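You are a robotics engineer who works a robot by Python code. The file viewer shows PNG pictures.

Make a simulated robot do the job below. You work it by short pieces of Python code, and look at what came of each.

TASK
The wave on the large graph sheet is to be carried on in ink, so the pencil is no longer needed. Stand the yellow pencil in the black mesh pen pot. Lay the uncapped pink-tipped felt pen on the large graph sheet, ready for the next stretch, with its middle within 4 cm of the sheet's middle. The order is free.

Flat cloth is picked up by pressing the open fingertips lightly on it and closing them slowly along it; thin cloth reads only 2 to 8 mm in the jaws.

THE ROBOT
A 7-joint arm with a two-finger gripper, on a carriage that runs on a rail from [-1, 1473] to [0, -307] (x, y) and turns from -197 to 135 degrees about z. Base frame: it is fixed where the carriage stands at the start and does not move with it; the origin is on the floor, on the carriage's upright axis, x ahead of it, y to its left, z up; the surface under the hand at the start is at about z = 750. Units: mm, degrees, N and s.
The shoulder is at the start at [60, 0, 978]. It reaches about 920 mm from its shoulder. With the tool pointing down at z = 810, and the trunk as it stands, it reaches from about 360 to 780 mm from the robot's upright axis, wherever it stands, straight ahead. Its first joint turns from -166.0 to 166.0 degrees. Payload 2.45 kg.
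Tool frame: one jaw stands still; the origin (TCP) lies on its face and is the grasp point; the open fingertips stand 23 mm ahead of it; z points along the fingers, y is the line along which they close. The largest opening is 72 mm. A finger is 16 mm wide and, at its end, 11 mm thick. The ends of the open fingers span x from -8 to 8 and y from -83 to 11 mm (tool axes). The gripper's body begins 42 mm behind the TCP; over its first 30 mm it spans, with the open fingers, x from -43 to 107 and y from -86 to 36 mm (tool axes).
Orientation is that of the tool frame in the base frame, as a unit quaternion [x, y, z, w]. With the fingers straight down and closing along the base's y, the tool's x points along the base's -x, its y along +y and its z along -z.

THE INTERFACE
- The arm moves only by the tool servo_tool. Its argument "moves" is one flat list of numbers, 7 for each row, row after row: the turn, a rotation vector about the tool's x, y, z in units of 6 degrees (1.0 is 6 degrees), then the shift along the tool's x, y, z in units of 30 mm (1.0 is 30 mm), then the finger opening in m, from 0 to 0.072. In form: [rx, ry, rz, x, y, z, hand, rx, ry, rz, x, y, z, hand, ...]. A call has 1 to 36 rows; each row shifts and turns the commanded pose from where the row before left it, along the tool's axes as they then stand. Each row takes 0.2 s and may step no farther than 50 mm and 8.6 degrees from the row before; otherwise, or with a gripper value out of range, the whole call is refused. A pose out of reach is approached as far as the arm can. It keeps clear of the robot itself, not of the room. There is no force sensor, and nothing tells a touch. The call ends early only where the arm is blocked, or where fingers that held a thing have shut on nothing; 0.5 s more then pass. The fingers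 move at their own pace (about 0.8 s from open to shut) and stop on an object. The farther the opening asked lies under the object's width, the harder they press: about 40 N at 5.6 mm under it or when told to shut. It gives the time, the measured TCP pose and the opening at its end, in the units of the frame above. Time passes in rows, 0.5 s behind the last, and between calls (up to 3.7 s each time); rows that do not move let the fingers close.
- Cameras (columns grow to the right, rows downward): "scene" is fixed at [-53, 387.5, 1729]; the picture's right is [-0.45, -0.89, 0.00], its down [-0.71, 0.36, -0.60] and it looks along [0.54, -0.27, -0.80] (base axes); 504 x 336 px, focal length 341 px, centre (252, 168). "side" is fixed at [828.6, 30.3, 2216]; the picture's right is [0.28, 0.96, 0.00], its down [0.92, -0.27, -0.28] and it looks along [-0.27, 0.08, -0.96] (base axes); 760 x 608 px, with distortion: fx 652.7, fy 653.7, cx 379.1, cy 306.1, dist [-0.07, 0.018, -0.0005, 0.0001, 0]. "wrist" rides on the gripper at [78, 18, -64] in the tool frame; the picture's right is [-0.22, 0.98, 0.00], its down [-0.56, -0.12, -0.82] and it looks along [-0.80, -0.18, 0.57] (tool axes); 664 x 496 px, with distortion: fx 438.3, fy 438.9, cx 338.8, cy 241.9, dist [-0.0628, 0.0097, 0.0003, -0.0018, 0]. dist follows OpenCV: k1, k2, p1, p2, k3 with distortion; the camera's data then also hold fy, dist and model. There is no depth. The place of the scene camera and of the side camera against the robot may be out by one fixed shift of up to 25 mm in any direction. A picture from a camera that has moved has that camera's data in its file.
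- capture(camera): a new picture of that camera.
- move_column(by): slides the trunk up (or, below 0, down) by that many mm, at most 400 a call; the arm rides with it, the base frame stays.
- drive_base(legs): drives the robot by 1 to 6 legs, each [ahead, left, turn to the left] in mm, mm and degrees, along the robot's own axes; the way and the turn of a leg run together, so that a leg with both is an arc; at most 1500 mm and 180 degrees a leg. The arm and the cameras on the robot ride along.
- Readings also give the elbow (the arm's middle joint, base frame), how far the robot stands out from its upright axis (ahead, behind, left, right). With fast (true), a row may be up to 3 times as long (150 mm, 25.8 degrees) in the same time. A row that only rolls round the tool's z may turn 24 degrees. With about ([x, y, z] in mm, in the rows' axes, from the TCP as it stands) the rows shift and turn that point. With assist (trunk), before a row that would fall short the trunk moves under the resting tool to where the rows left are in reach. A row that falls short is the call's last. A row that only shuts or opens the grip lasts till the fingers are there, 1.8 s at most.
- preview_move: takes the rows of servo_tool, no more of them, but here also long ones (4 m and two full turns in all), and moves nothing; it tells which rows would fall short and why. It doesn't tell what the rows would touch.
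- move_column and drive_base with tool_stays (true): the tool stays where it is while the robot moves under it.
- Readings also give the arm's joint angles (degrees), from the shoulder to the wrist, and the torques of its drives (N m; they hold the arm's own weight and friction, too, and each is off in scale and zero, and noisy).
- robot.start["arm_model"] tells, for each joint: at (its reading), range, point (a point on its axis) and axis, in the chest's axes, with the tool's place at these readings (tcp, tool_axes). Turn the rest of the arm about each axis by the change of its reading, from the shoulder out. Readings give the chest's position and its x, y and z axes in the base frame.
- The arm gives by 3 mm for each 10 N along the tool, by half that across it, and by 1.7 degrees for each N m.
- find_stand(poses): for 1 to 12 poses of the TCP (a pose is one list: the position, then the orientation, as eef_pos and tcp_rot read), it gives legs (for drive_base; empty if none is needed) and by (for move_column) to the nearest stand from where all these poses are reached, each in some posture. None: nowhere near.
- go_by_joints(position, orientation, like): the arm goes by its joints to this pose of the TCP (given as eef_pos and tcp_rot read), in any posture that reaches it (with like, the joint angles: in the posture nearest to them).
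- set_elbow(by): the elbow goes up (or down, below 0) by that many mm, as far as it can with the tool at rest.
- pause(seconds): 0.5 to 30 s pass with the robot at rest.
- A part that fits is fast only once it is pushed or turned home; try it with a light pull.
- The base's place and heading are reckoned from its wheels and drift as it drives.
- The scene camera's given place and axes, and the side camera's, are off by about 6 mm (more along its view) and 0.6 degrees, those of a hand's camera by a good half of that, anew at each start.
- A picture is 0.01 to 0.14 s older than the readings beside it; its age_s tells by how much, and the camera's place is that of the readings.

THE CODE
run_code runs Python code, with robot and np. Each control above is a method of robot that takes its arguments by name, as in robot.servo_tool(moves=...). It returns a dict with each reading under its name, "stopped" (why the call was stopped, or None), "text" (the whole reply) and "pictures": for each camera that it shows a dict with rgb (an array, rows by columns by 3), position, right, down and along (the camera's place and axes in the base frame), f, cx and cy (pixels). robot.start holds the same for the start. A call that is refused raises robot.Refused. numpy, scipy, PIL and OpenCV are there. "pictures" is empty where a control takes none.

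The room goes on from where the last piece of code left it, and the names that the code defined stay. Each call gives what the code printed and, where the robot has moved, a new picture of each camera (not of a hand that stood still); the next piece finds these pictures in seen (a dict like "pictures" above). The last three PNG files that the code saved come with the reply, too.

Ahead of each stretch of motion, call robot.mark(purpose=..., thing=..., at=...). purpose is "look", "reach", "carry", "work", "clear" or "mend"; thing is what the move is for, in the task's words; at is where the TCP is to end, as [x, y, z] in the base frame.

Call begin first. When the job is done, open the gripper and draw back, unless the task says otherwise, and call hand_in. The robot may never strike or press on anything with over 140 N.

Request:
begin()

```text
The code runs in /workdir/runs/start0.
t: 0.0
eef_pos: [435.8, -166.5, 1069.5]
tcp_rot: [0.0, 1.0, 0.001, 0.0]
finger_gap: 71.9
joint angles: [22.6, 9.9, -1.4, 108.5, -19.9, 72.5, -44.2]
joint torques: [0.5, -13.9, 0.35, -7.78, -0.2, -0.07, 0.07]
elbow: [158.2, -41.6, 1371.0]
trunk travel left (down, up): [-461.0, 129.0]
robot x, y, heading: [-1.5, 0.9, -0.1]
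stands out: [500.0, 228.0, 1683.0, 517.0]
chest position: [-0.4, 0.3, 978.3]
chest axes: [[1.0, 0.0, 0.0], [0.0, 1.0, 0.0], [0.0, 0.0, 1.0]]
at 0 s; pictures: scene, wrist, side
```

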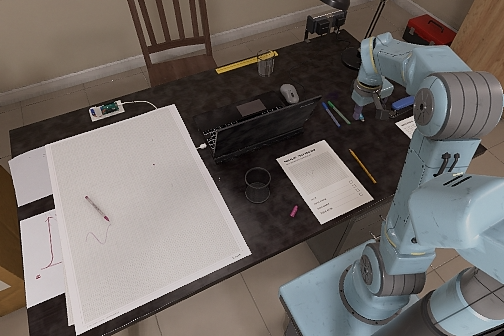

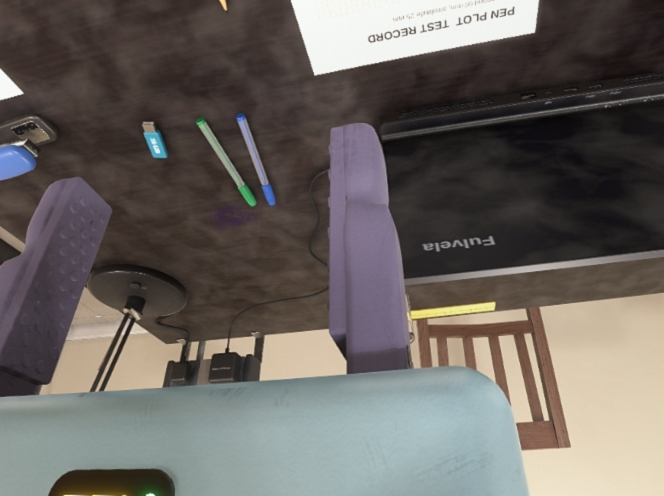

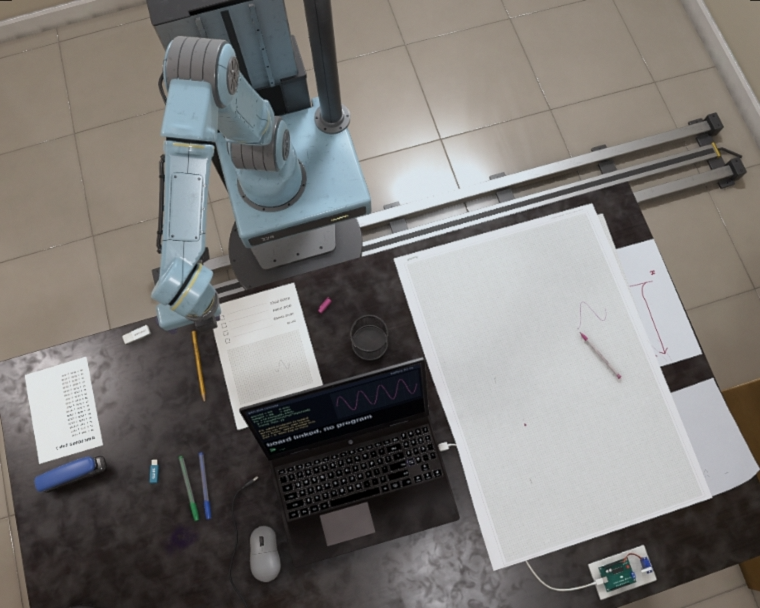

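```python
import cv2, json
from PIL import Image
S=robot.start
print({k:v for k,v in S.items() if k not in('pictures','text')})
for k,p in S['pictures'].items():
    print(k,{a:(b if a!='rgb' else b.shape) for a,b in p.items()})
def crop(p,box,s,name):
    im=Image.fromarray(p['rgb']).crop(box); im=im.resize((im.width*s,im.height*s),Image.BICUBIC); im.save(name)
P=S['pictures']
crop(P['side'],(150,260,420,480),4,'a.png')
crop(P['side'],(380,180,760,600),3,'b.png')
crop(P['scene'],(0,0,504,336),3,'c.png')
```

```text
{'stopped': None, 't': 0.0, 'eef_pos': [435.8, -166.5, 1069.5], 'tcp_rot': [0.0, 1.0, 0.001, 0.0], 'finger_gap': 71.9, 'joint angles': [22.6, 9.9, -1.4, 108.5, -19.9, 72.5, -44.2], 'joint torques': [0.5, -13.9, 0.35, -7.78, -0.2, -0.07, 0.07], 'elbow': [158.2, -41.6, 1371.0], 'trunk travel left (down, up)': [-461.0, 129.0], 'robot x, y, heading': [-1.5, 0.9, -0.1], 'stands out': [500.0, 228.0, 1683.0, 517.0], 'chest position': [-0.4, 0.3, 978.3], 'chest axes': [[1.0, 0.0, 0.0], [0.0, 1.0, 0.0], [0.0, 0.0, 1.0]], 'arm_model': {'at': [22.63, 9.9, -1.38, 108.5, -19.87, 72.5, -44.25], 'range': [[-164.0, 164.0], [-84.0, 118.0], [-147.0, 147.0], [2.0, 147.0], [-164.0, 164.0], [-164.0, 164.0], [-172.0, 172.0]], 'point': [[60.0, 0.0, -168.4], [60.0, 0.0, 0.0], [79.3, -8.0, 119.9], [158.9, -42.2, 393.3], [258.8, -86.8, 377.6], [435.8, -166.0, 272.8], [435.8, -166.0, 202.8]], 'axis': [[0.0, 0.0, -1.0], [0.3847, 0.923, 0.0], [0.1587, -0.0662, 0.9851], [0.4065, 0.9136, -0.0042], [0.8029, -0.3594, -0.4756], [0.6043, 0.6202, -0.5002], [0.0, -0.0001, -1.0]], 'slides': [False, False, False, False, False, False, False], 'tcp': [435.8, -166.0, 91.2], 'tool_axes': [[-1.0, 0.0001, 0.0], [0.0001, 1.0, -0.0001], [0.0, -0.0001, -1.0]]}}
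scene {'position': array([ -53. ,  387.5, 1729. ]), 'right': array([-0.4507, -0.8927,  0.    ]), 'down': array([-0.7142,  0.3606, -0.6   ]), 'along': array([ 0.5356, -0.2704, -0.8   ]), 'f': 341.0, 'cx': 252.0, 'cy': 168.0, 'age_s': 0.054, 'rgb': (336, 504, 3)}
wrist {'position': array([ 358.8, -148.6, 1133.5]), 'right': array([ 2.175e-01,  9.760e-01, -4.000e-04]), 'down': array([ 0.5592, -0.1243,  0.8197]), 'along': array([ 0.8   , -0.1785, -0.5728]), 'f': 438.3, 'cx': 338.8, 'cy': 241.9, 'fy': 438.9, 'dist': array([-0.0628,  0.0097,  0.0003, -0.0018,  0.    ]), 'model': 'radial', 'age_s': 0.044, 'rgb': (496, 664, 3)}
side {'position': array([ 828.6,   30.3, 2216. ]), 'right': array([0.2838, 0.9589, 0.    ]), 'down': array([ 0.9214, -0.2727, -0.277 ]), 'along': array([-0.2656,  0.0786, -0.9609]), 'f': 652.7, 'cx': 379.1, 'cy': 306.1, 'fy': 653.7, 'dist': array([-0.07  ,  0.018 , -0.0005,  0.0001,  0.    ]), 'model': 'radial', 'age_s': 0.048, 'rgb': (608, 760, 3)}
at 0 s; pictures: a.png, b.png, c.png
```

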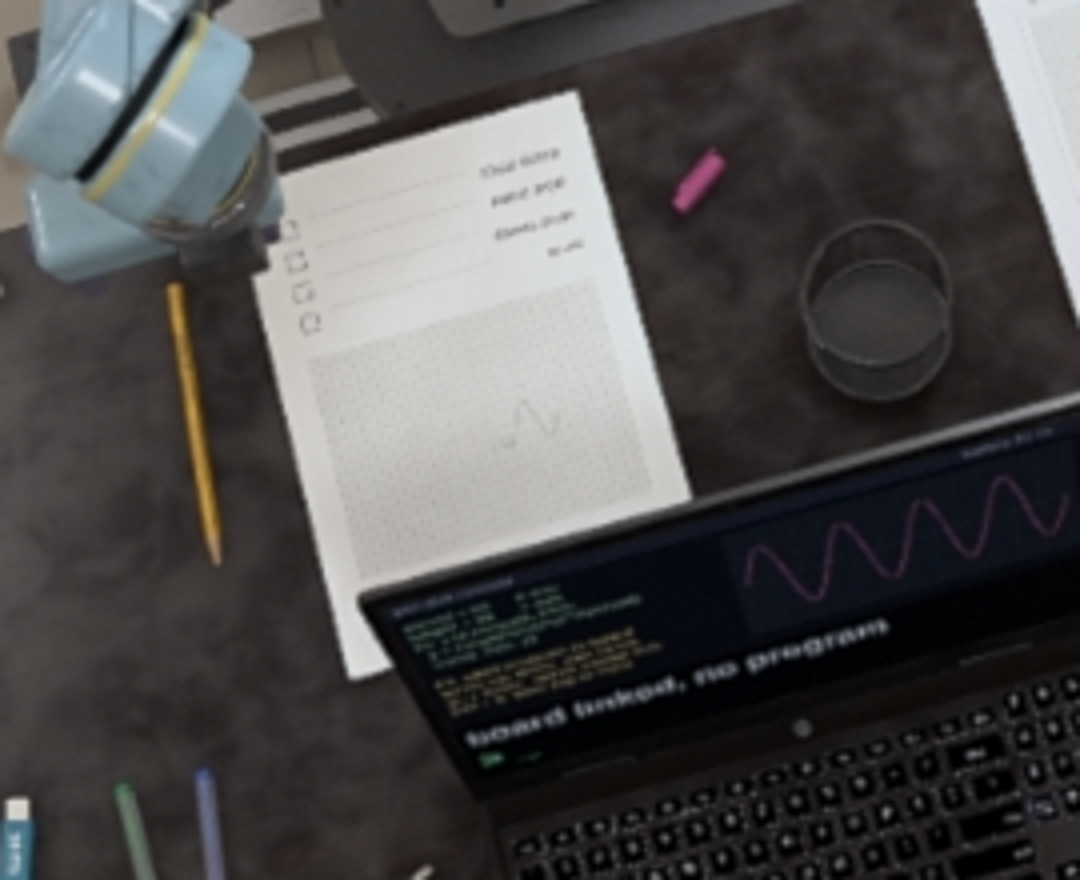

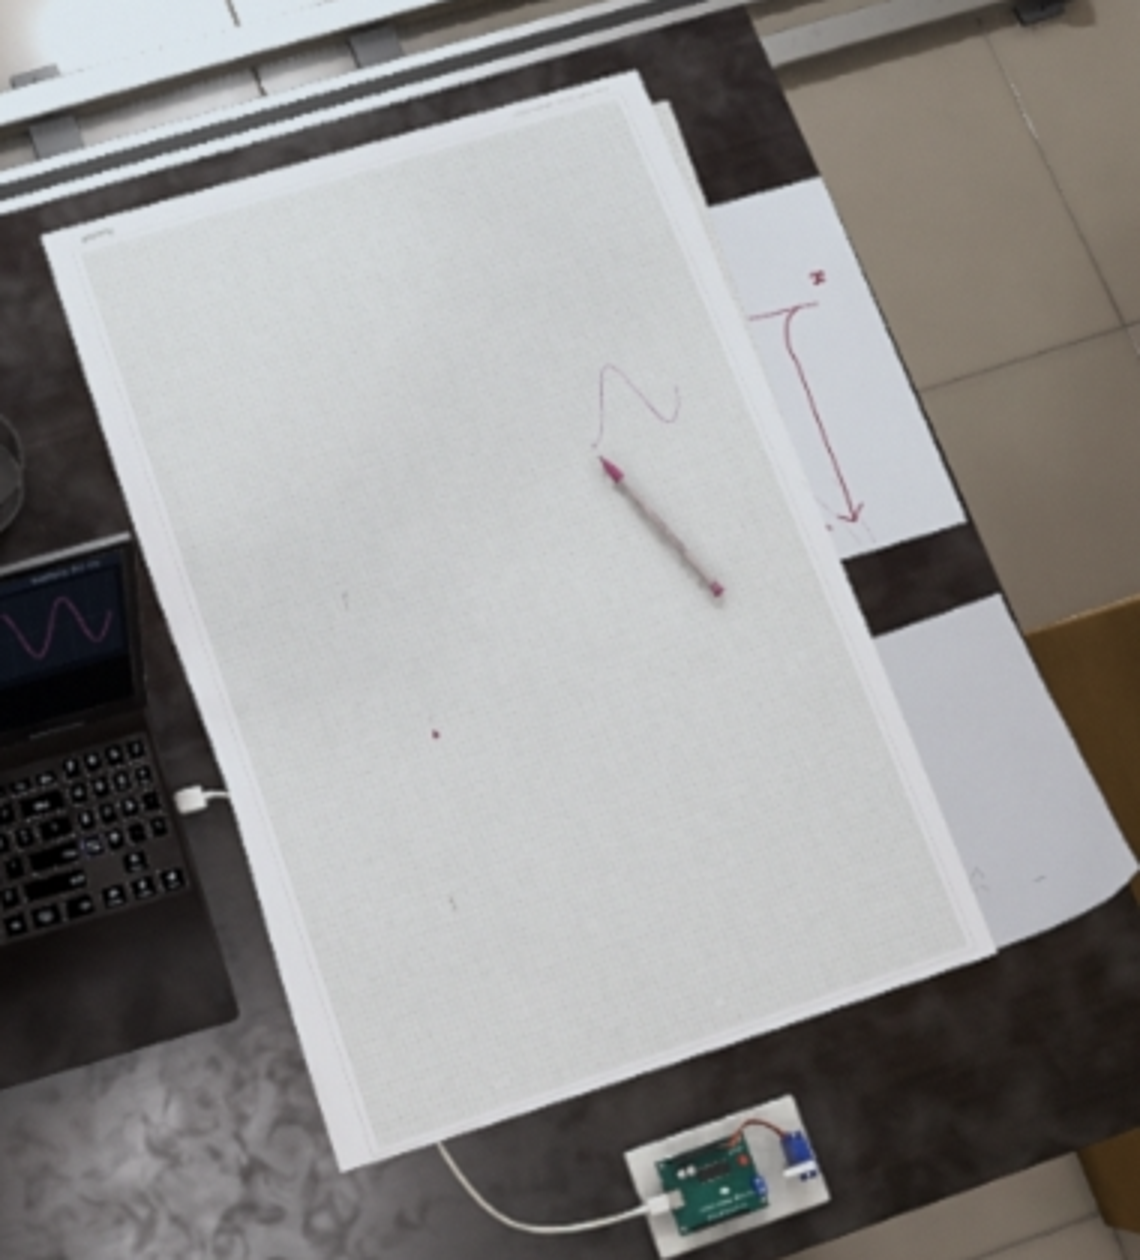

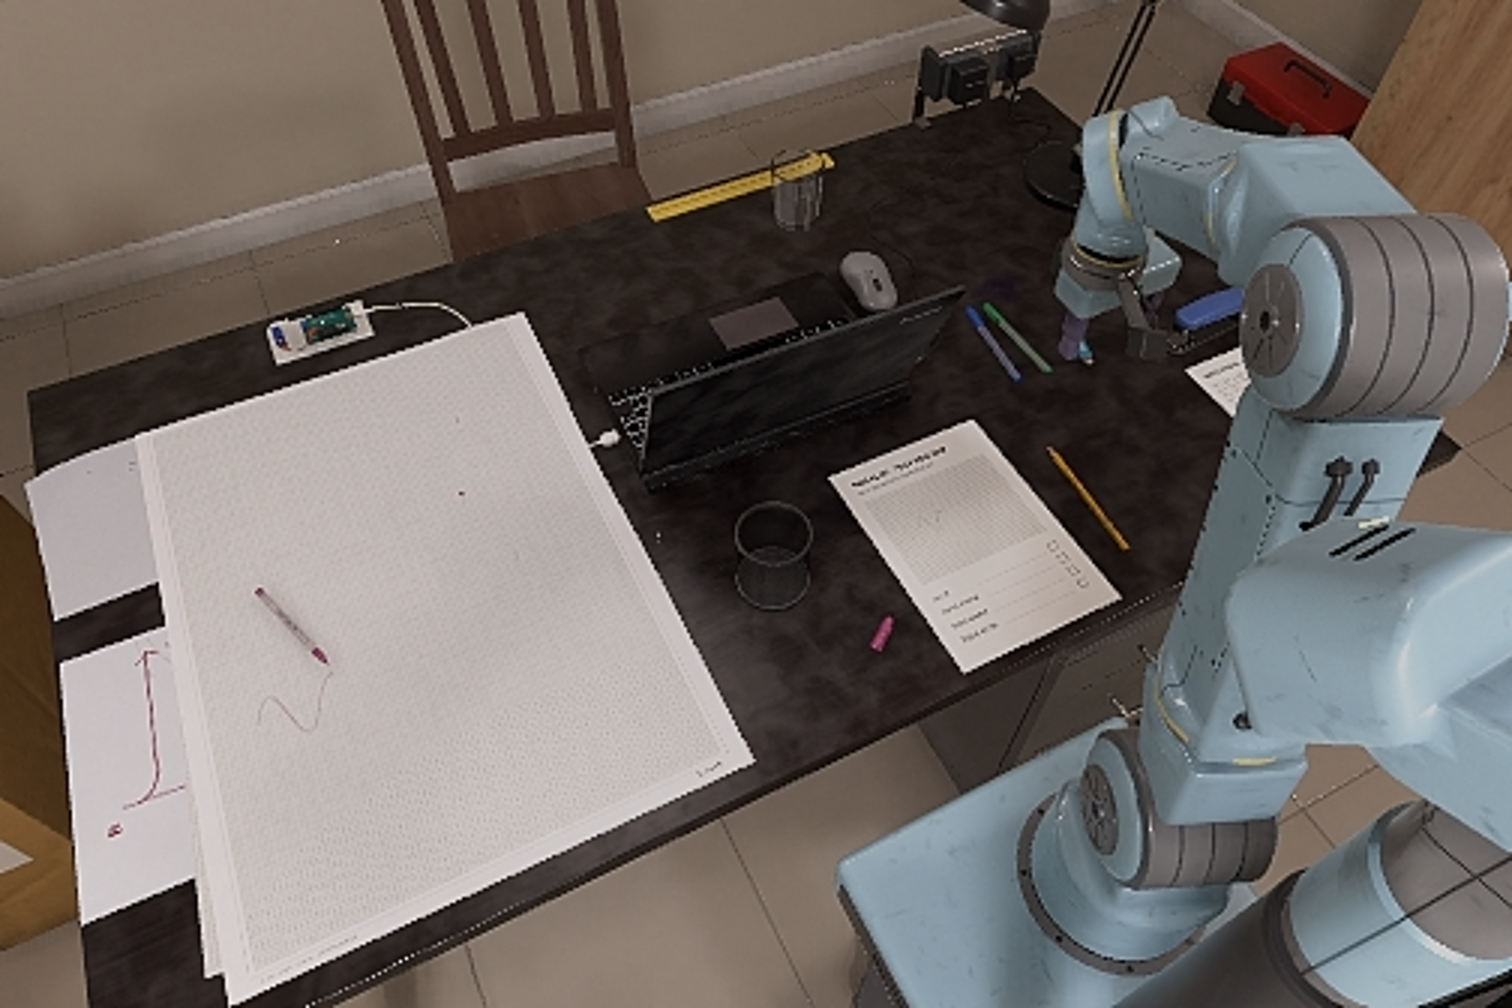

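```python
from scipy.spatial.transform import Rotation as R
def ray(p,u,v):
    K=np.array([[p['f'],0,p['cx']],[0,p.get('fy',p['f']),p['cy']],[0,0,1.]])
    d=np.array(p.get('dist',np.zeros(5)),float)
    x,y=cv2.undistortPoints(np.array([[[u,v]]],float),K,d)[0,0]
    r=x*np.array(p['right'])+y*np.array(p['down'])+np.array(p['along'])
    return np.array(p['position'],float), r/np.linalg.norm(r)
def onz(p,u,v,z):
    o,r=ray(p,u,v); return o+r*(z-o[2])/r[2]
def proj(p,X):
    X=np.atleast_2d(np.array(X,float))-p['position']
    c=np.stack([X@p['right'],X@p['down'],X@p['along']],1)
    K=np.array([[p['f'],0,p['cx']],[0,p.get('fy',p['f']),p['cy']],[0,0,1.]])
    return cv2.projectPoints(c,np.zeros(3),np.zeros(3),K,np.array(p.get('dist',np.zeros(5)),float))[0][:,0]
def tri(*rays):
    A=np.zeros((3,3));b=np.zeros(3)
    for o,r in rays:
        M=np.eye(3)-np.outer(r,r);A+=M;b+=M@o
    X=np.linalg.solve(A,b)
    return X,[np.linalg.norm(np.cross(X-o,r)) for o,r in rays]
np.set_printoptions(precision=1,suppress=True)
sd,sc,wr=P['side'],P['scene'],P['wrist']
A=lambda x,y:(150+(x+.5)/4-.5,260+(y+.5)/4-.5)
B=lambda x,y:(380+(x+.5)/3-.5,180+(y+.5)/3-.5)
C=lambda x,y:((x+.5)/3-.5,(y+.5)/3-.5)
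pts={'pencil tip':(A(218,566),C(1049,447)),'pencil end':(A(175,284),C(1127,549)),
'rec c1':(A(578,90),C(965,673)),'rec c3':(A(349,681),C(974,420)),
'cap':(A(699,181),C(882,634)),
'sheet1':(B(41,235),C(755,762)),'sheet2':(B(638,69),C(229,1005)),'sheet3':(B(998,952),C(135,436)),'sheet4':(B(342,1172),C(524,312)),
'pen tip':(B(600,457),C(328,664)),'pen end':(B(720,595),C(257,589)),'dot':(B(435,734),C(461,493)),
'pot rim':(A(876,292),C(773,531)),'pot base':(A(879,331),C(772,577))}
for k,(a,b) in pts.items():
    X,e=tri(ray(sd,*a),ray(sc,*b))
    print(k,X,np.array(e),'side750',onz(sd,*a,750),'scene750',onz(sc,*b,750))
print('wrist',onz(wr,226,11,753),onz(wr,314,75,750),onz(wr,536,33,750))
print(onz(sc,*C(830,474),750))
crop(wr,(0,0,664,300),2,'a.png')
crop(sd,(335,300,405,375),12,'b.png')
crop(sc,(230,155,290,215),14,'c.png')
```

```text
pencil tip [ 520.6 -299.2  752.3] [8.9 8.9] side750 [ 525.1 -291.9  750. ] scene750 [ 518.9 -309.9  750. ]
pencil end [ 353.9 -286.9  753.6] [7.9 7.9] side750 [ 357.7 -280.8  750. ] scene750 [ 352.3 -297.4  750. ]
rec c1 [305.8 -32.6 750.8] [7.9 7.9] side750 [309.8 -25.8 750. ] scene750 [302.9 -40.4 750. ]
rec c3 [ 603.2 -243.8  747.9] [9.3 9.3] side750 [ 608.4 -235.2  750. ] scene750 [ 598.7 -251.6  750. ]
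cap [383.1  22.6 756.6] [6.4 6.4] side750 [384.2  28.3 750. ] scene750 [383.5  14.1 750. ]
sheet1 [316.5 210.5 751.8] [6.5 6.5] side750 [318.5 216.7 750. ] scene750 [314.7 204.1 750. ]
sheet2 [321.1 719.6 758.8] [6.6 6.6] side750 [318.3 731.  750. ] scene750 [322.3 715.8 750. ]
sheet3 [1047.4  714.2  760.3] [10. 10.] side750 [1051.  730.  750.] scene750 [1052.7  707.2  750. ]
sheet4 [1045.6  206.3  757.8] [11. 11.] side750 [1050.4  217.8  750. ] scene750 [1048.9  194.9  750. ]
pen tip [616.  568.4 759.7] [7.4 7.4] side750 [615.9 579.8 750. ] scene750 [619.5 562.9 750. ]
pen end [743.3 616.8 763.2] [6.9 6.9] side750 [743.6 629.5 750. ] scene750 [750.7 612.9 750. ]
dot [777.1 374.7 757.2] [7.8 7.8] side750 [778.9 384.1 750. ] scene750 [779.6 367.3 750. ]
pot rim [499.   97.4 851.3] [6.7 6.7] side750 [477.6 108.9 750. ] scene750 [559.9  57.  750. ]
pot base [499.8  97.3 761.1] [6.9 6.9] side750 [500.2 104.1 750. ] scene750 [503.5  87.5 750. ]
wrist [ 525.  -286.6  753. ] [ 606.4 -229.1  750. ] [605.4 -16.7 750. ]
[604.5 -44.5 750. ]
at 0 s; pictures: a.png, b.png, c.png
```

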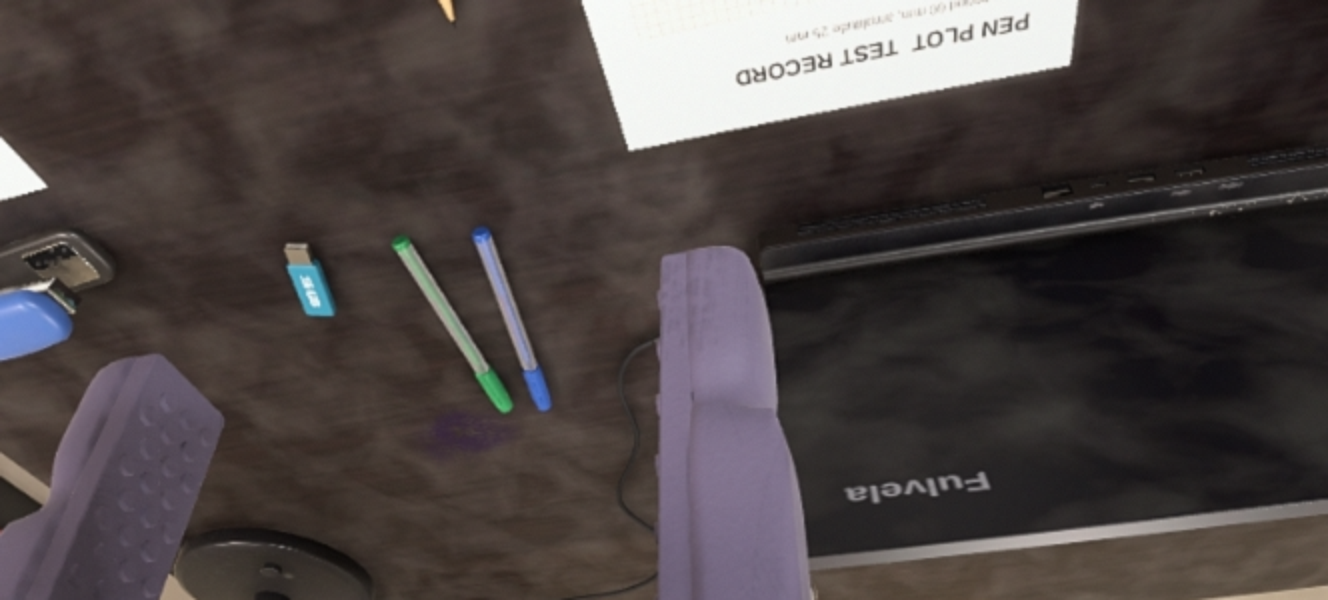

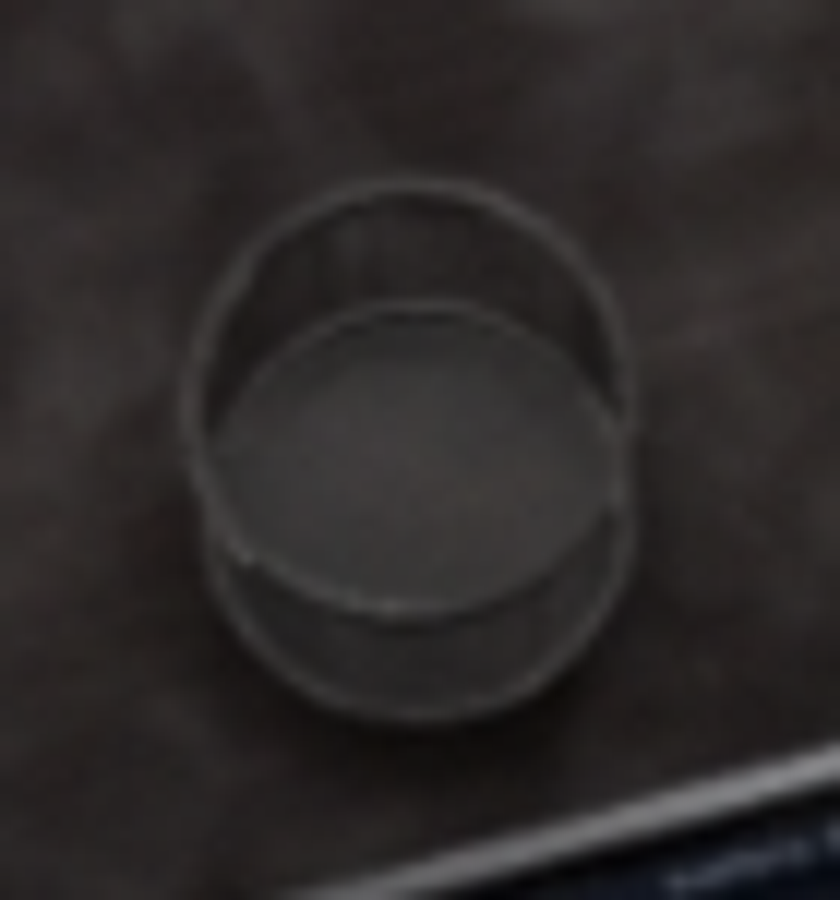

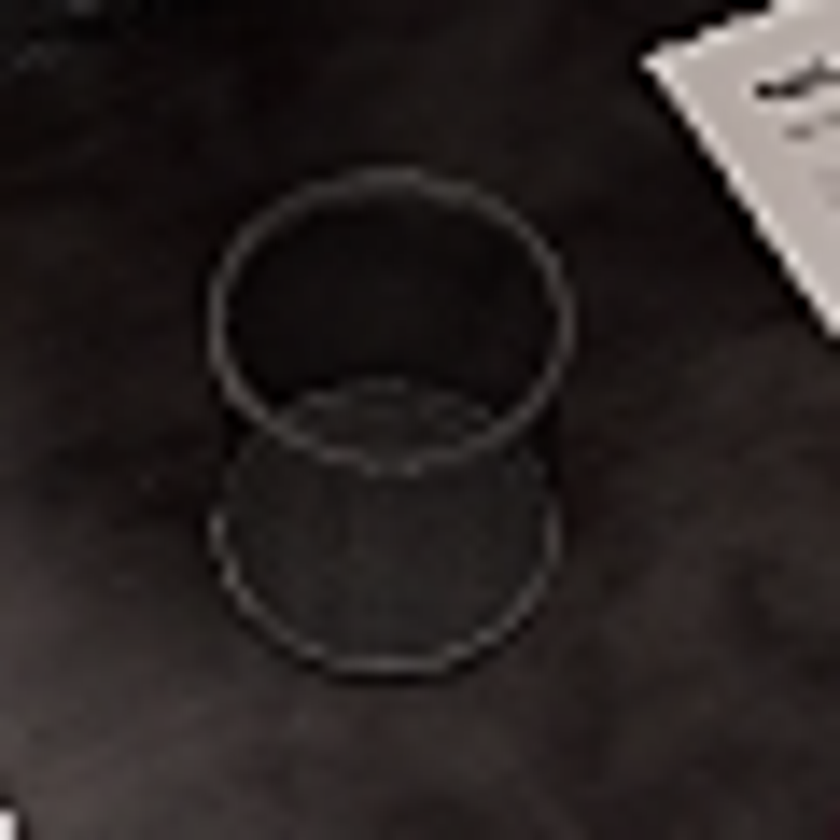

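```python
for k,a,b in [('lid R',(240,409),C(962,288)),('lid L',(423.5,358.5),C(648,390))]:
    print(k,tri(ray(sd,*a),ray(sc,*b)))
from scipy.spatial.transform import Slerp
from scipy.interpolate import CubicSpline, PchipInterpolator
R0=R.from_quat([0,1,0,0])
def ori(yaw,pitch):  # pitch>0: fingers point outwards (+x)
    return R.from_euler('z',yaw,degrees=True)*R.from_euler('y',-pitch,degrees=True)*R0
def rows_from(poses,p0,r0):
    out=[]
    for p,r,g in poses:
        out+=list((r0.inv()*r).as_rotvec(degrees=True)/6)+list(r0.inv().apply(np.array(p)-p0)/30)+[g/1000]
        p0,r0=np.array(p),r
    return [float(x) for x in out]
def bez(ctrl,t):
    c=[np.array(x,float) for x in ctrl]
    while len(c)>1: c=[a*(1-t)+b*t for a,b in zip(c,c[1:])]
    return c[0]
def path(p0,r0,ctrl,r1,g0,g1,n,rspan=(0,1),gspan=(0,1)):
    sl=Slerp([0,1],R.concatenate([r0,r1]));out=[]
    for i in range(1,n+1):
        u=i/n; t=0.4*u+0.6*(3*u*u-2*u**3)
        f=lambda s:float(np.clip((t-s[0])/(s[1]-s[0]),0,1))
        out.append((bez([p0]+list(ctrl),t),sl(f(rspan)),g0+(g1-g0)*f(gspan)))
    return out
def st(r): return np.array(r['eef_pos'],float),R.from_quat(r['tcp_rot'])
def show(r): print({k:v for k,v in r.items() if k not in('pictures','text','chest axes','stands out')})
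p0,r0=st(S)
rg=ori(-3.8,-15); print(rg.as_matrix().round(2).tolist())
pre=np.array([488,-278,850.])
poses=[(pre,rg,30),([488,-278,775],rg,30),([488,-278,900],ori(-3.8,0),0),([505,112,1000],ori(0,55),0),([505,112,880],ori(0,50),0)]
print(robot.preview_move(moves=rows_from(poses,p0,r0))['text'])
```

```text
lid R (array([ 604.6, -183.2,  989.9]), [np.float64(6.857006532010914), np.float64(6.857006532010979)])
lid L (array([612.9, 176.6, 996.6]), [np.float64(5.340936962381392), np.float64(5.340936962381379)])
[[-0.96, 0.07, -0.26], [0.06, 1.0, 0.02], [0.26, -0.0, -0.97]]
every row is in reach
at 0 s; pictures: scene, wrist, side
```

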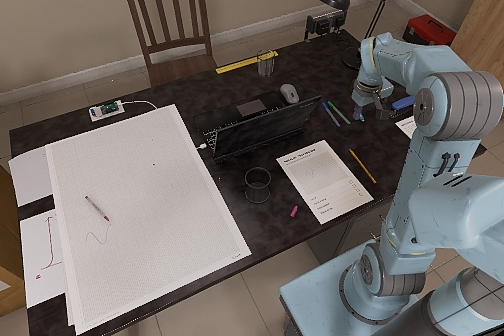

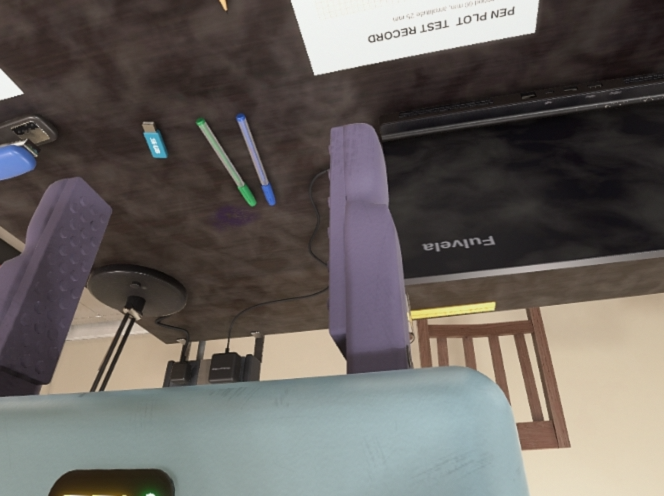

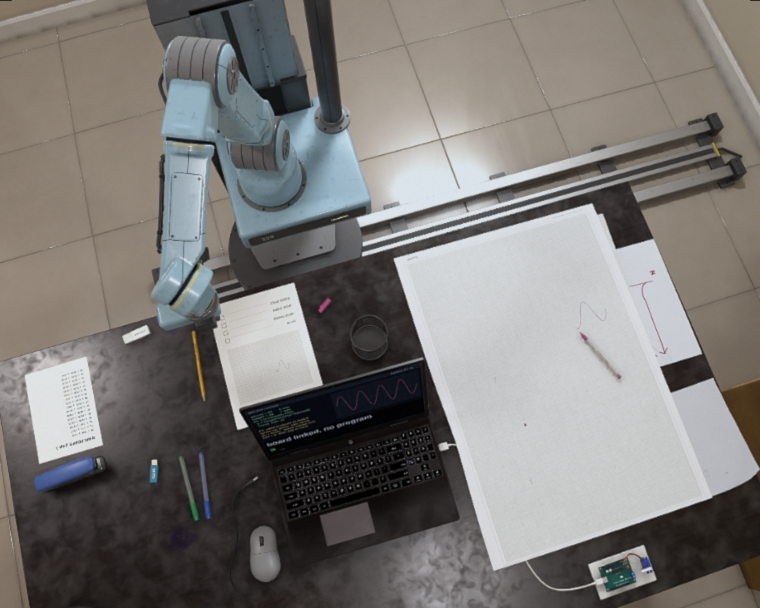

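```python
log=[]
def go(poses,last,**kw):
    p0,r0=st(last)
    r=robot.servo_tool(moves=rows_from(poses,p0,r0),**kw); show(r)
    p,q=st(r); print('err',p-poses[-1][0],(poses[-1][1].inv()*q).as_rotvec(degrees=True).round(2).tolist())
    log.append(r); return r
gp=np.array([490,-278,774.])
pre=gp-rg.apply([0,0,60])
robot.mark(purpose='reach',thing='yellow pencil',at=gp.tolist())
last=go(path(p0,r0,[[490,-275,980],pre],rg,72,28,11),S)
print(last['pictures'].keys())
```

```text
{'stopped': None, 't': 2.9, 'eef_pos': [505.1, -278.3, 830.7], 'tcp_rot': [0.032, 0.991, 0.005, -0.13], 'finger_gap': 27.3, 'joint angles': [26.2, 47.5, -5.5, 91.4, -20.4, 64.0, -42.0], 'joint torques': [0.29, -24.05, -0.63, -6.57, -0.21, 0.05, 0.18], 'elbow': [348.3, -145.6, 1220.6], "joints allow a turn about the tool's z of": [320.0, -150.0], 'trunk travel left (down, up)': [-461.0, 129.0], 'robot x, y, heading': [-1.5, 0.9, -0.1], 'chest position': [-0.3, 0.3, 978.2]}
err [-0.4  0.7 -1.3] [-0.06, -0.05, -0.11]
dict_keys([])
at 3 s; pictures: scene, wrist, side
```

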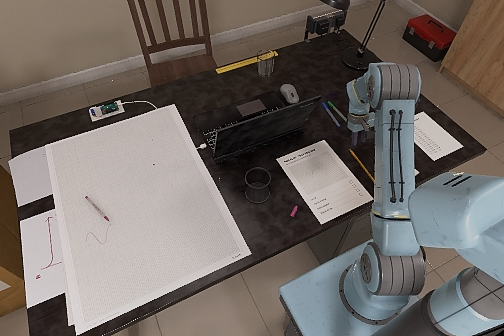

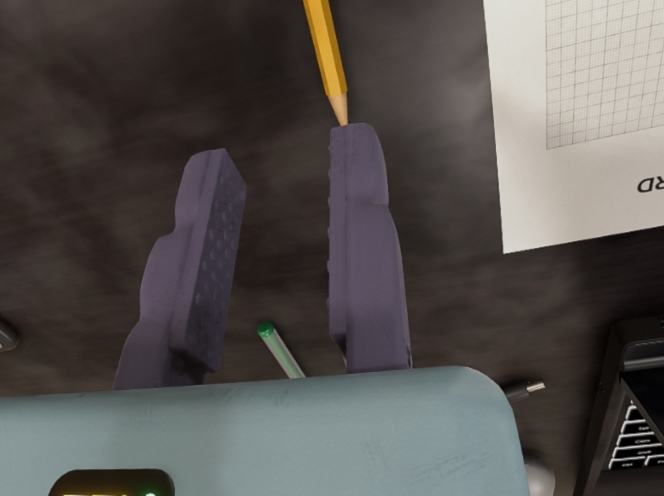

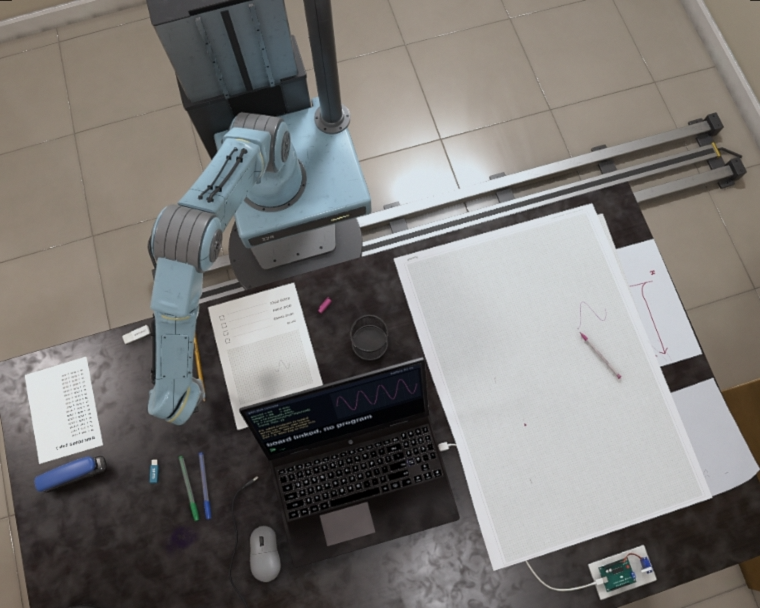

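```python
w1=seen['wrist']; seen1=seen
print({a:b for a,b in w1.items() if a!='rgb'})
def sub(p,u,v,w=4):
    g=cv2.cvtColor(p['rgb'],cv2.COLOR_RGB2GRAY)
    return cv2.cornerSubPix(g,np.array([[[u,v]]],np.float32),(w,w),(-1,-1),(3,50,0.01))[0,0]
c0=sub(wr,314,75);c1=sub(w1,504,253);print(c0,c1)
print('corner',tri(ray(wr,*c0),ray(w1,*c1)))
print('green end',tri(ray(wr,200,121),ray(w1,265.5,329)))
print('tip',tri(ray(wr,226,11),ray(w1,345,131)))
for z in (750,753.5,757): print(z,onz(w1,316,0,z),onz(w1,336,93,z),onz(w1,343,124,z))
p,q=st(last)
im=cv2.resize(w1['rgb'][0:260,150:450],None,fx=4,fy=4,interpolation=cv2.INTER_CUBIC)
for X in [(8,0,23),(-8,0,23),(8,11,23),(8,-27.3,23),(-8,-27.3,23),(8,0,0),(8,0,-20),(8,-27.3,0),(-8,-27.3,0)]:
    u=proj(w1,p+q.apply(X))[0]; print(X,u)
    cv2.circle(im,(int((u[0]-150+.5)*4),int((u[1]+.5)*4)),4,(0,255,0),-1)
Image.fromarray(im).save('a.png')
```

```text
{'position': array([ 446.3, -255.8,  911.4]), 'right': array([ 0.3,  1. , -0.1]), 'down': array([ 0.7, -0.2,  0.6]), 'along': array([ 0.6, -0.2, -0.8]), 'f': 438.3, 'cx': 338.8, 'cy': 241.9, 'fy': 438.9, 'dist': array([-0.1,  0. ,  0. , -0. ,  0. ]), 'model': 'radial', 'age_s': 0.056}
[314.2  75. ] [503.  253.3]
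corner (array([ 603.4, -227.1,  751.2]), [np.float64(2.293446119555885), np.float64(2.2934461195558917)])
green end (array([ 637.8, -368.2,  744.8]), [np.float64(1.4454297017184319), np.float64(1.4454297017185205)])
tip (array([ 516.8, -281.4,  765.3]), [np.float64(2.6440850084373024), np.float64(2.6440850084372465)])
750 [ 472.4 -280.1  750. ] [ 505.  -282.7  750. ] [ 517.9 -283.5  750. ]
753.5 [ 471.8 -279.6  753.5] [ 503.8 -282.1  753.5] [ 516.3 -282.9  753.5]
757 [ 471.2 -279.1  757. ] [ 502.5 -281.5  757. ] [ 514.8 -282.3  757. ]
(8, 0, 23) [327.  129.6]
(-8, 0, 23) [340.9 173.3]
(8, 11, 23) [370.5 122. ]
(8, -27.3, 23) [225.7 147.9]
(-8, -27.3, 23) [248.9 187.9]
(8, 0, 0) [325.6 199.9]
(8, 0, -20) [324.  279.4]
(8, -27.3, 0) [210.8 217.1]
(-8, -27.3, 0) [238.6 254.4]
at 3 s; pictures: a.png
```

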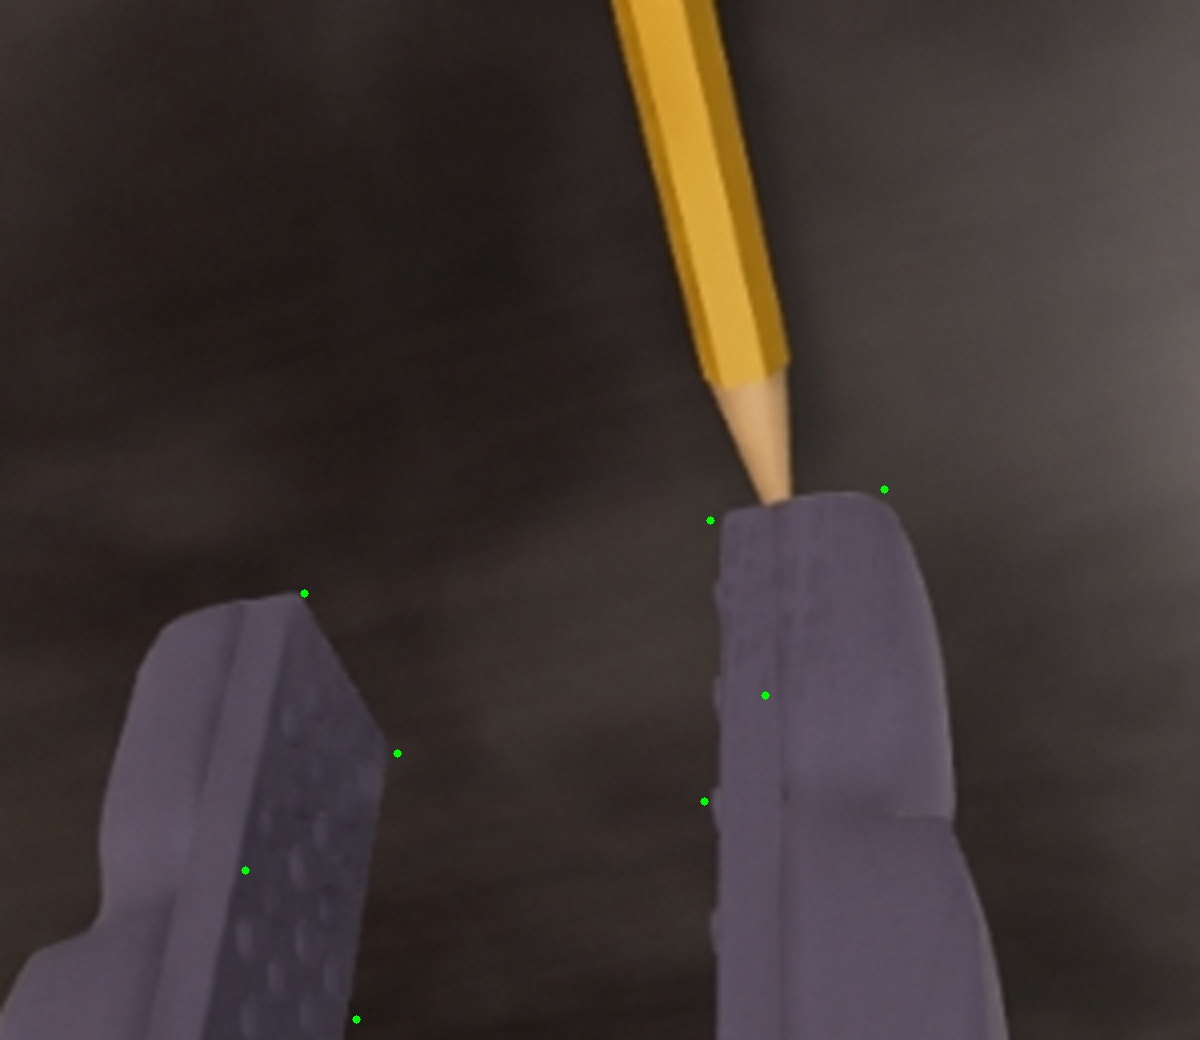

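```python
from scipy.optimize import least_squares
def adj(p,d):
    M=np.stack([p['right'],p['down'],p['along']],1)
    M2=M@R.from_rotvec(d[3:],degrees=True).as_matrix()
    o=dict(p);o['position']=p['position']+M@d[:3];o['right'],o['down'],o['along']=M2.T;return o
sd1,sc1=seen1['side'],seen1['scene']
# name: (height over table or None, [(cam,pic,uv)])
F={}
for k,(a,b) in pts.items():
    h={'pencil tip':3.5,'pencil end':3.5,'rec c1':0.2,'rec c3':0.2,'cap':6,'sheet1':.5,'sheet2':.5,'sheet3':.5,'sheet4':.5,'dot':.5,'pen tip':4.5,'pen end':4.5}.get(k)
    F[k]=[h,[(1,sd,a,.6),(2,sc,b,.6)]]
F['rec c3'][1]+=[(0,wr,c0,.7),(0,w1,c1,.7)]
F['pencil tip'][1]+=[(0,wr,(226,11),1),(0,w1,(345,128),3)]
F['rec c4']=[.2,[(0,wr,sub(wr,536,33),.7),(2,sc,C(830,474),.6)]]
F['green end']=[4.5,[(0,wr,(200,121),1),(0,w1,(265.5,329),1.5),(1,sd,A(123,786),1),(2,sc,C(1049,372),1)]]
F['blue end']=[4.5,[(0,wr,(240.5,117),1),(1,sd,A(204,771),1),(2,sc,C(1018,379),1)]]
p1_,q1_=st(last)
fing=[((8,0,23),(329.5,127.5)),((8,-27.3,23),(225.5,147.5)),((-8,-27.3,23),(247.5,186))]
def solve():
    names=list(F)
    def res(x):
        D=x[:18].reshape(3,6);zt=x[18];X=x[19:].reshape(-1,3);r=[]
        r+=list(D[0]/[2,2,3,.3,.3,.3])+list(D[1]/[12,12,15,.5,.5,.5])+list(D[2]/[12,12,15,.5,.5,.5])+[(zt-750)/5]
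        for n,Xi in zip(names,X):
            h,ob=F[n]
            if h is not None:r.append((Xi[2]-zt-h)/.6)
            for c,p,uv,s in ob:r+=list((proj(adj(p,D[c]),Xi)[0]-uv)/s)
        for Xt,uv in fing:r+=list((proj(adj(w1,D[0]),p1_+q1_.apply(Xt))[0]-uv)/2)
        return np.array(r)
    x0=np.r_[np.zeros(18),750,np.concatenate([tri(*[ray(p,*uv) for c,p,uv,s in F[n][1]])[0] for n in names])]
    s=least_squares(res,x0,diff_step=None,jac='3-point'); cov=np.linalg.inv(s.jac.T@s.jac)
    print('cost',s.cost,'zt',s.x[18],np.sqrt(cov[18,18]));print(s.x[:18].reshape(3,6).round(2).tolist())
    return s.x[:18].reshape(3,6),s.x[18],dict(zip(names,s.x[19:].reshape(-1,3)))
D,zt,X=solve()
for k in X:print(k,X[k])
wa=adj(w1,D[0]);print(onz(wa,315.5,0,zt+3.5),onz(wa,336.5,92,zt+3.5))
sa=adj(sd,D[1]);E=lambda x,y:(335+(x+.5)/12-.5,300+(y+.5)/12-.5)
print([onz(sa,*E(*u),X['pot rim'][2]) for u in [(188,400),(628,400),(410,185),(410,608)]])
print([onz(sa,*E(*u),zt+3) for u in [(208,512),(628,512),(418,305),(418,718)]])
```

```text
cost 14.610861438551147 zt 750.7796986779398 2.40348513822667
[[-0.24, 2.05, -0.02, 0.73, -0.01, 0.49], [9.52, -6.8, 0.66, 0.04, -0.09, 0.15], [-11.42, 5.61, -7.35, -0.19, -0.47, -0.37]]
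pencil tip [ 519.2 -282.8  754.3]
pencil end [ 352.  -271.3  754.3]
rec c1 [303.1 -17.2 751. ]
rec c3 [ 601.2 -226.4  750.8]
cap [380.   37.9 756.8]
sheet1 [312.6 226.  751.2]
sheet2 [314.9 738.9 751.4]
sheet3 [1046.4  736.9  751.3]
sheet4 [1044.9  225.3  751.3]
pen tip [611.7 586.9 755.2]
pen end [739.7 636.6 755.3]
dot [774.1 392.7 751.3]
pot rim [495.8 113.1 850. ]
pot base [496.5 113.  759.4]
rec c4 [601.4 -16.8 751.1]
green end [ 623.5 -359.7  755.2]
blue end [ 629.  -315.3  755.3]
[ 471.4 -279.2  754.3] [ 503.  -281.4  754.3]
[array([484.9,  74.6, 850. ]), array([507.5, 150.3, 850. ]), array([457.9, 124. , 850. ]), array([532.9, 102. , 850. ])]
[array([483.2,  74.5, 753.8]), array([506.3, 151.6, 753.8]), array([455.5, 124.6, 753.8]), array([533.2, 101.8, 753.8])]
at 3 s; pictures: none, as the robot has not moved
```

```python
gp=np.array([490,-274.8,775.3])
robot.mark(purpose='reach',thing='yellow pencil',at=gp.tolist())
p,q=st(last)
last=go(path(p,q,[[497,-275,800],gp],rg,28,28,5),last)
```

```text
{'stopped': None, 't': 4.4, 'eef_pos': [491.1, -276.6, 778.1], 'tcp_rot': [0.034, 0.991, 0.002, -0.131], 'finger_gap': 27.3, 'joint angles': [26.5, 51.5, -5.6, 94.9, -18.2, 55.1, -38.6], 'joint torques': [0.35, -24.43, -0.95, -5.16, -0.17, 0.09, 0.16], 'elbow': [360.5, -154.9, 1201.8], "joints allow a turn about the tool's z of": [320.0, -160.0], 'trunk travel left (down, up)': [-461.0, 129.0], 'robot x, y, heading': [-1.5, 0.9, -0.1], 'chest position': [-0.4, 0.3, 978.3]}
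err [ 1.1 -1.8  2.8] [0.25, 0.05, 0.16]
at 4 s; pictures: scene, wrist, side
```

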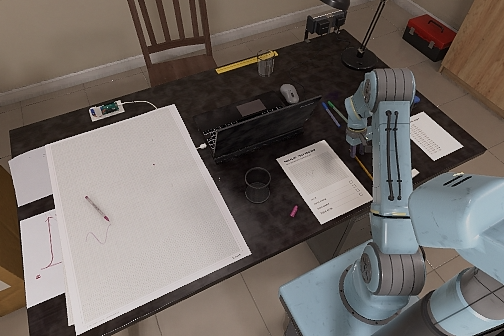

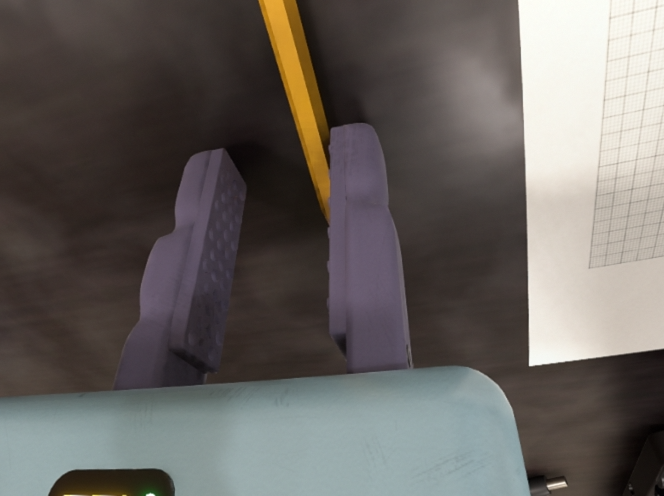

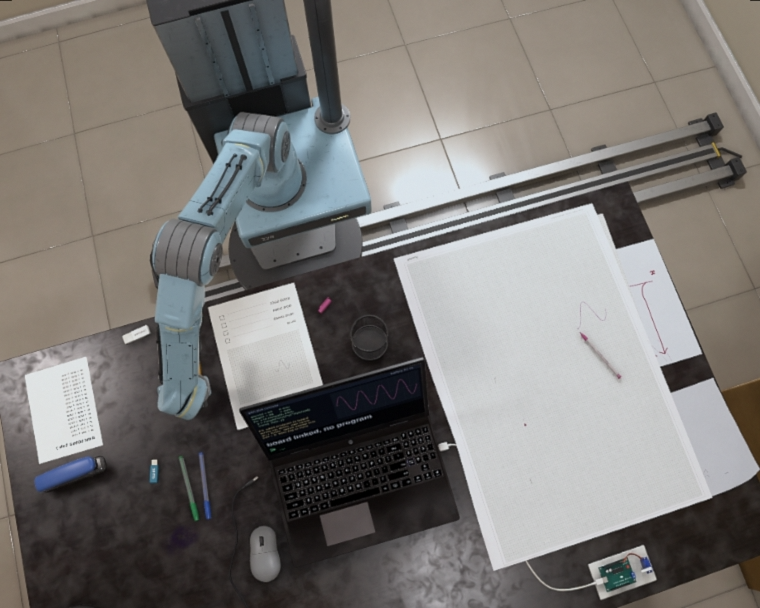

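```python
w2=seen['wrist'];c2=sub(w2,529,365);print(c2)
print(tri(ray(adj(w1,D[0]),*c1),ray(adj(w2,D[0]),*c2)),tri(ray(w1,*c1),ray(w2,*c2)))
F['rec c3'][1]+=[(0,w2,c2,1.5)]
F['grid']=[.2,[(0,w1,(547.5,149),1.5),(0,w2,(589.5,268),1.5)]]
D,zt,X=solve()
p,q=st(last)
wa=adj(w2,D[0]);print(onz(wa,277.5,0,zt+3.5),onz(wa,311,115,zt+3.5))
print(w2['position'],p+q.apply([78,18,-64]), w1['position'],p1_+q1_.apply([78,18,-64]))
im=cv2.resize(w2['rgb'][0:260,150:450],None,fx=4,fy=4,interpolation=cv2.INTER_CUBIC)
Image.fromarray((255*(im/255.)**.6).astype(np.uint8)).save('a.png')
```

```text
[528.6 365.8]
(array([ 597.6, -227.6,  754.5]), [np.float64(0.5283200789899588), np.float64(0.5283200789899942)]) (array([ 598. , -226.9,  754. ]), [np.float64(0.2203046891630114), np.float64(0.2203046891629536)])
cost 19.715706259627048 zt 753.3140876450195 1.975710346438654
[[0.18, 2.11, -0.52, 0.72, -0.16, 0.4], [7.93, -7.25, 4.84, 0.07, -0.11, 0.16], [-9.6, 4.97, -4.73, -0.18, -0.44, -0.36]]
[ 447.2 -277.9  756.8] [ 474.2 -279.3  756.8]
[ 433.1 -253.7  859.5] [ 433.8 -254.3  860.1] [ 446.3 -255.8  911.4] [ 447.5 -256.7  912.7]
at 4 s; pictures: a.png
```

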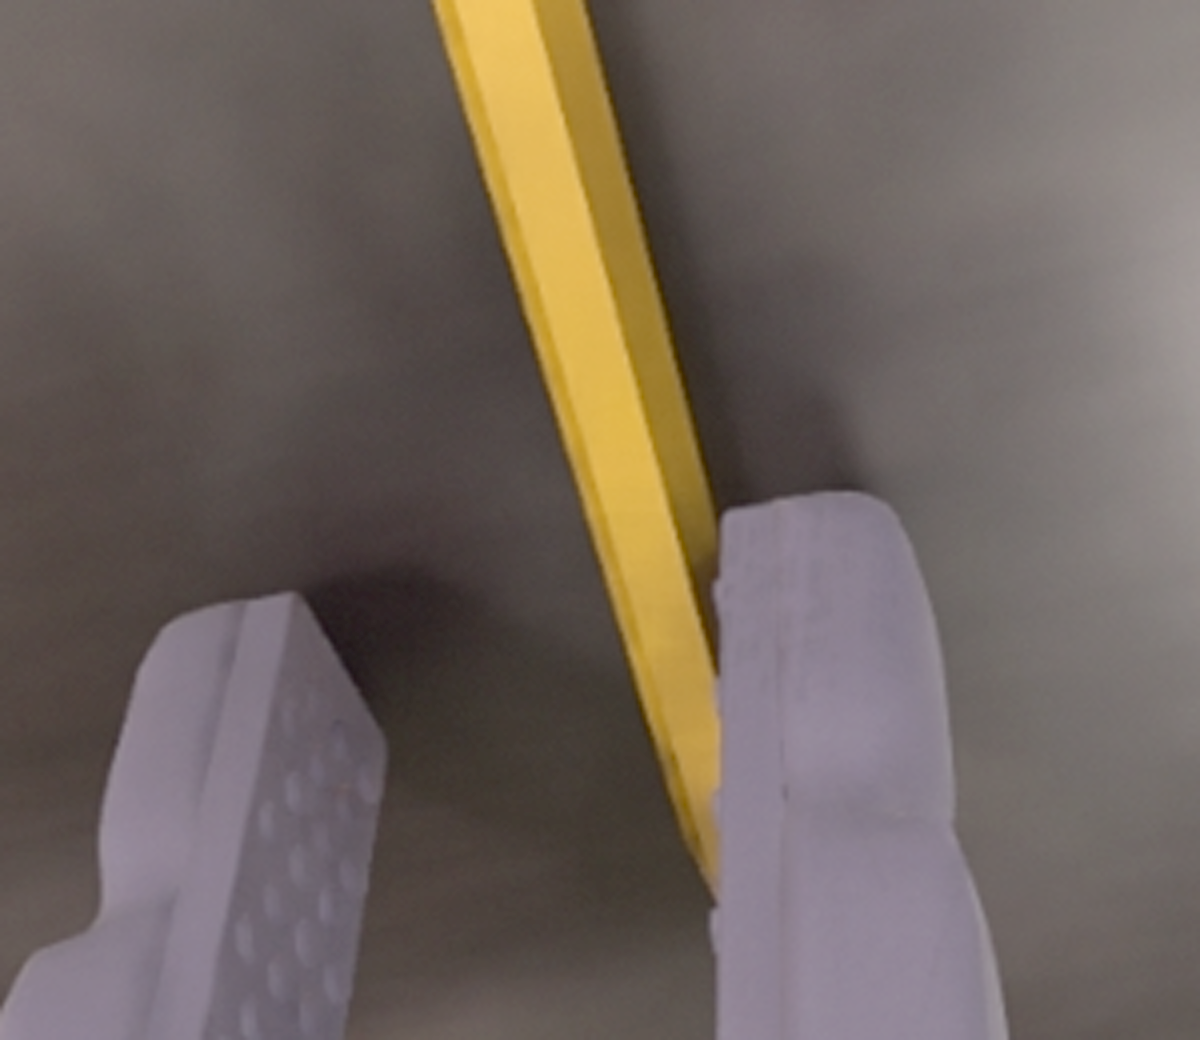

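```python
p,q=st(last); t=p+[-0.5,0.8,-2.5]
robot.mark(purpose='reach',thing='yellow pencil',at=t.tolist())
last=go([(t,q,20),(t,q,13),(t,q,0)],last)
```

```text
{'stopped': None, 't': 5.5, 'eef_pos': [491.4, -275.8, 774.6], 'tcp_rot': [0.034, 0.991, 0.001, -0.131], 'finger_gap': 8.1, 'joint angles': [26.4, 51.9, -5.6, 94.9, -18.0, 54.6, -38.3], 'joint torques': [0.36, -24.41, -0.47, -5.06, -0.18, 0.22, 0.12], 'elbow': [365.5, -153.5, 1200.3], "joints allow a turn about the tool's z of": [320.0, -160.0], 'trunk travel left (down, up)': [-461.0, 129.0], 'robot x, y, heading': [-1.5, 0.9, -0.1], 'chest position': [-0.4, 0.3, 978.2]}
err [ 0.8  0.  -1. ] [0.11, -0.0, 0.02]
at 6 s; pictures: scene, wrist, side
```

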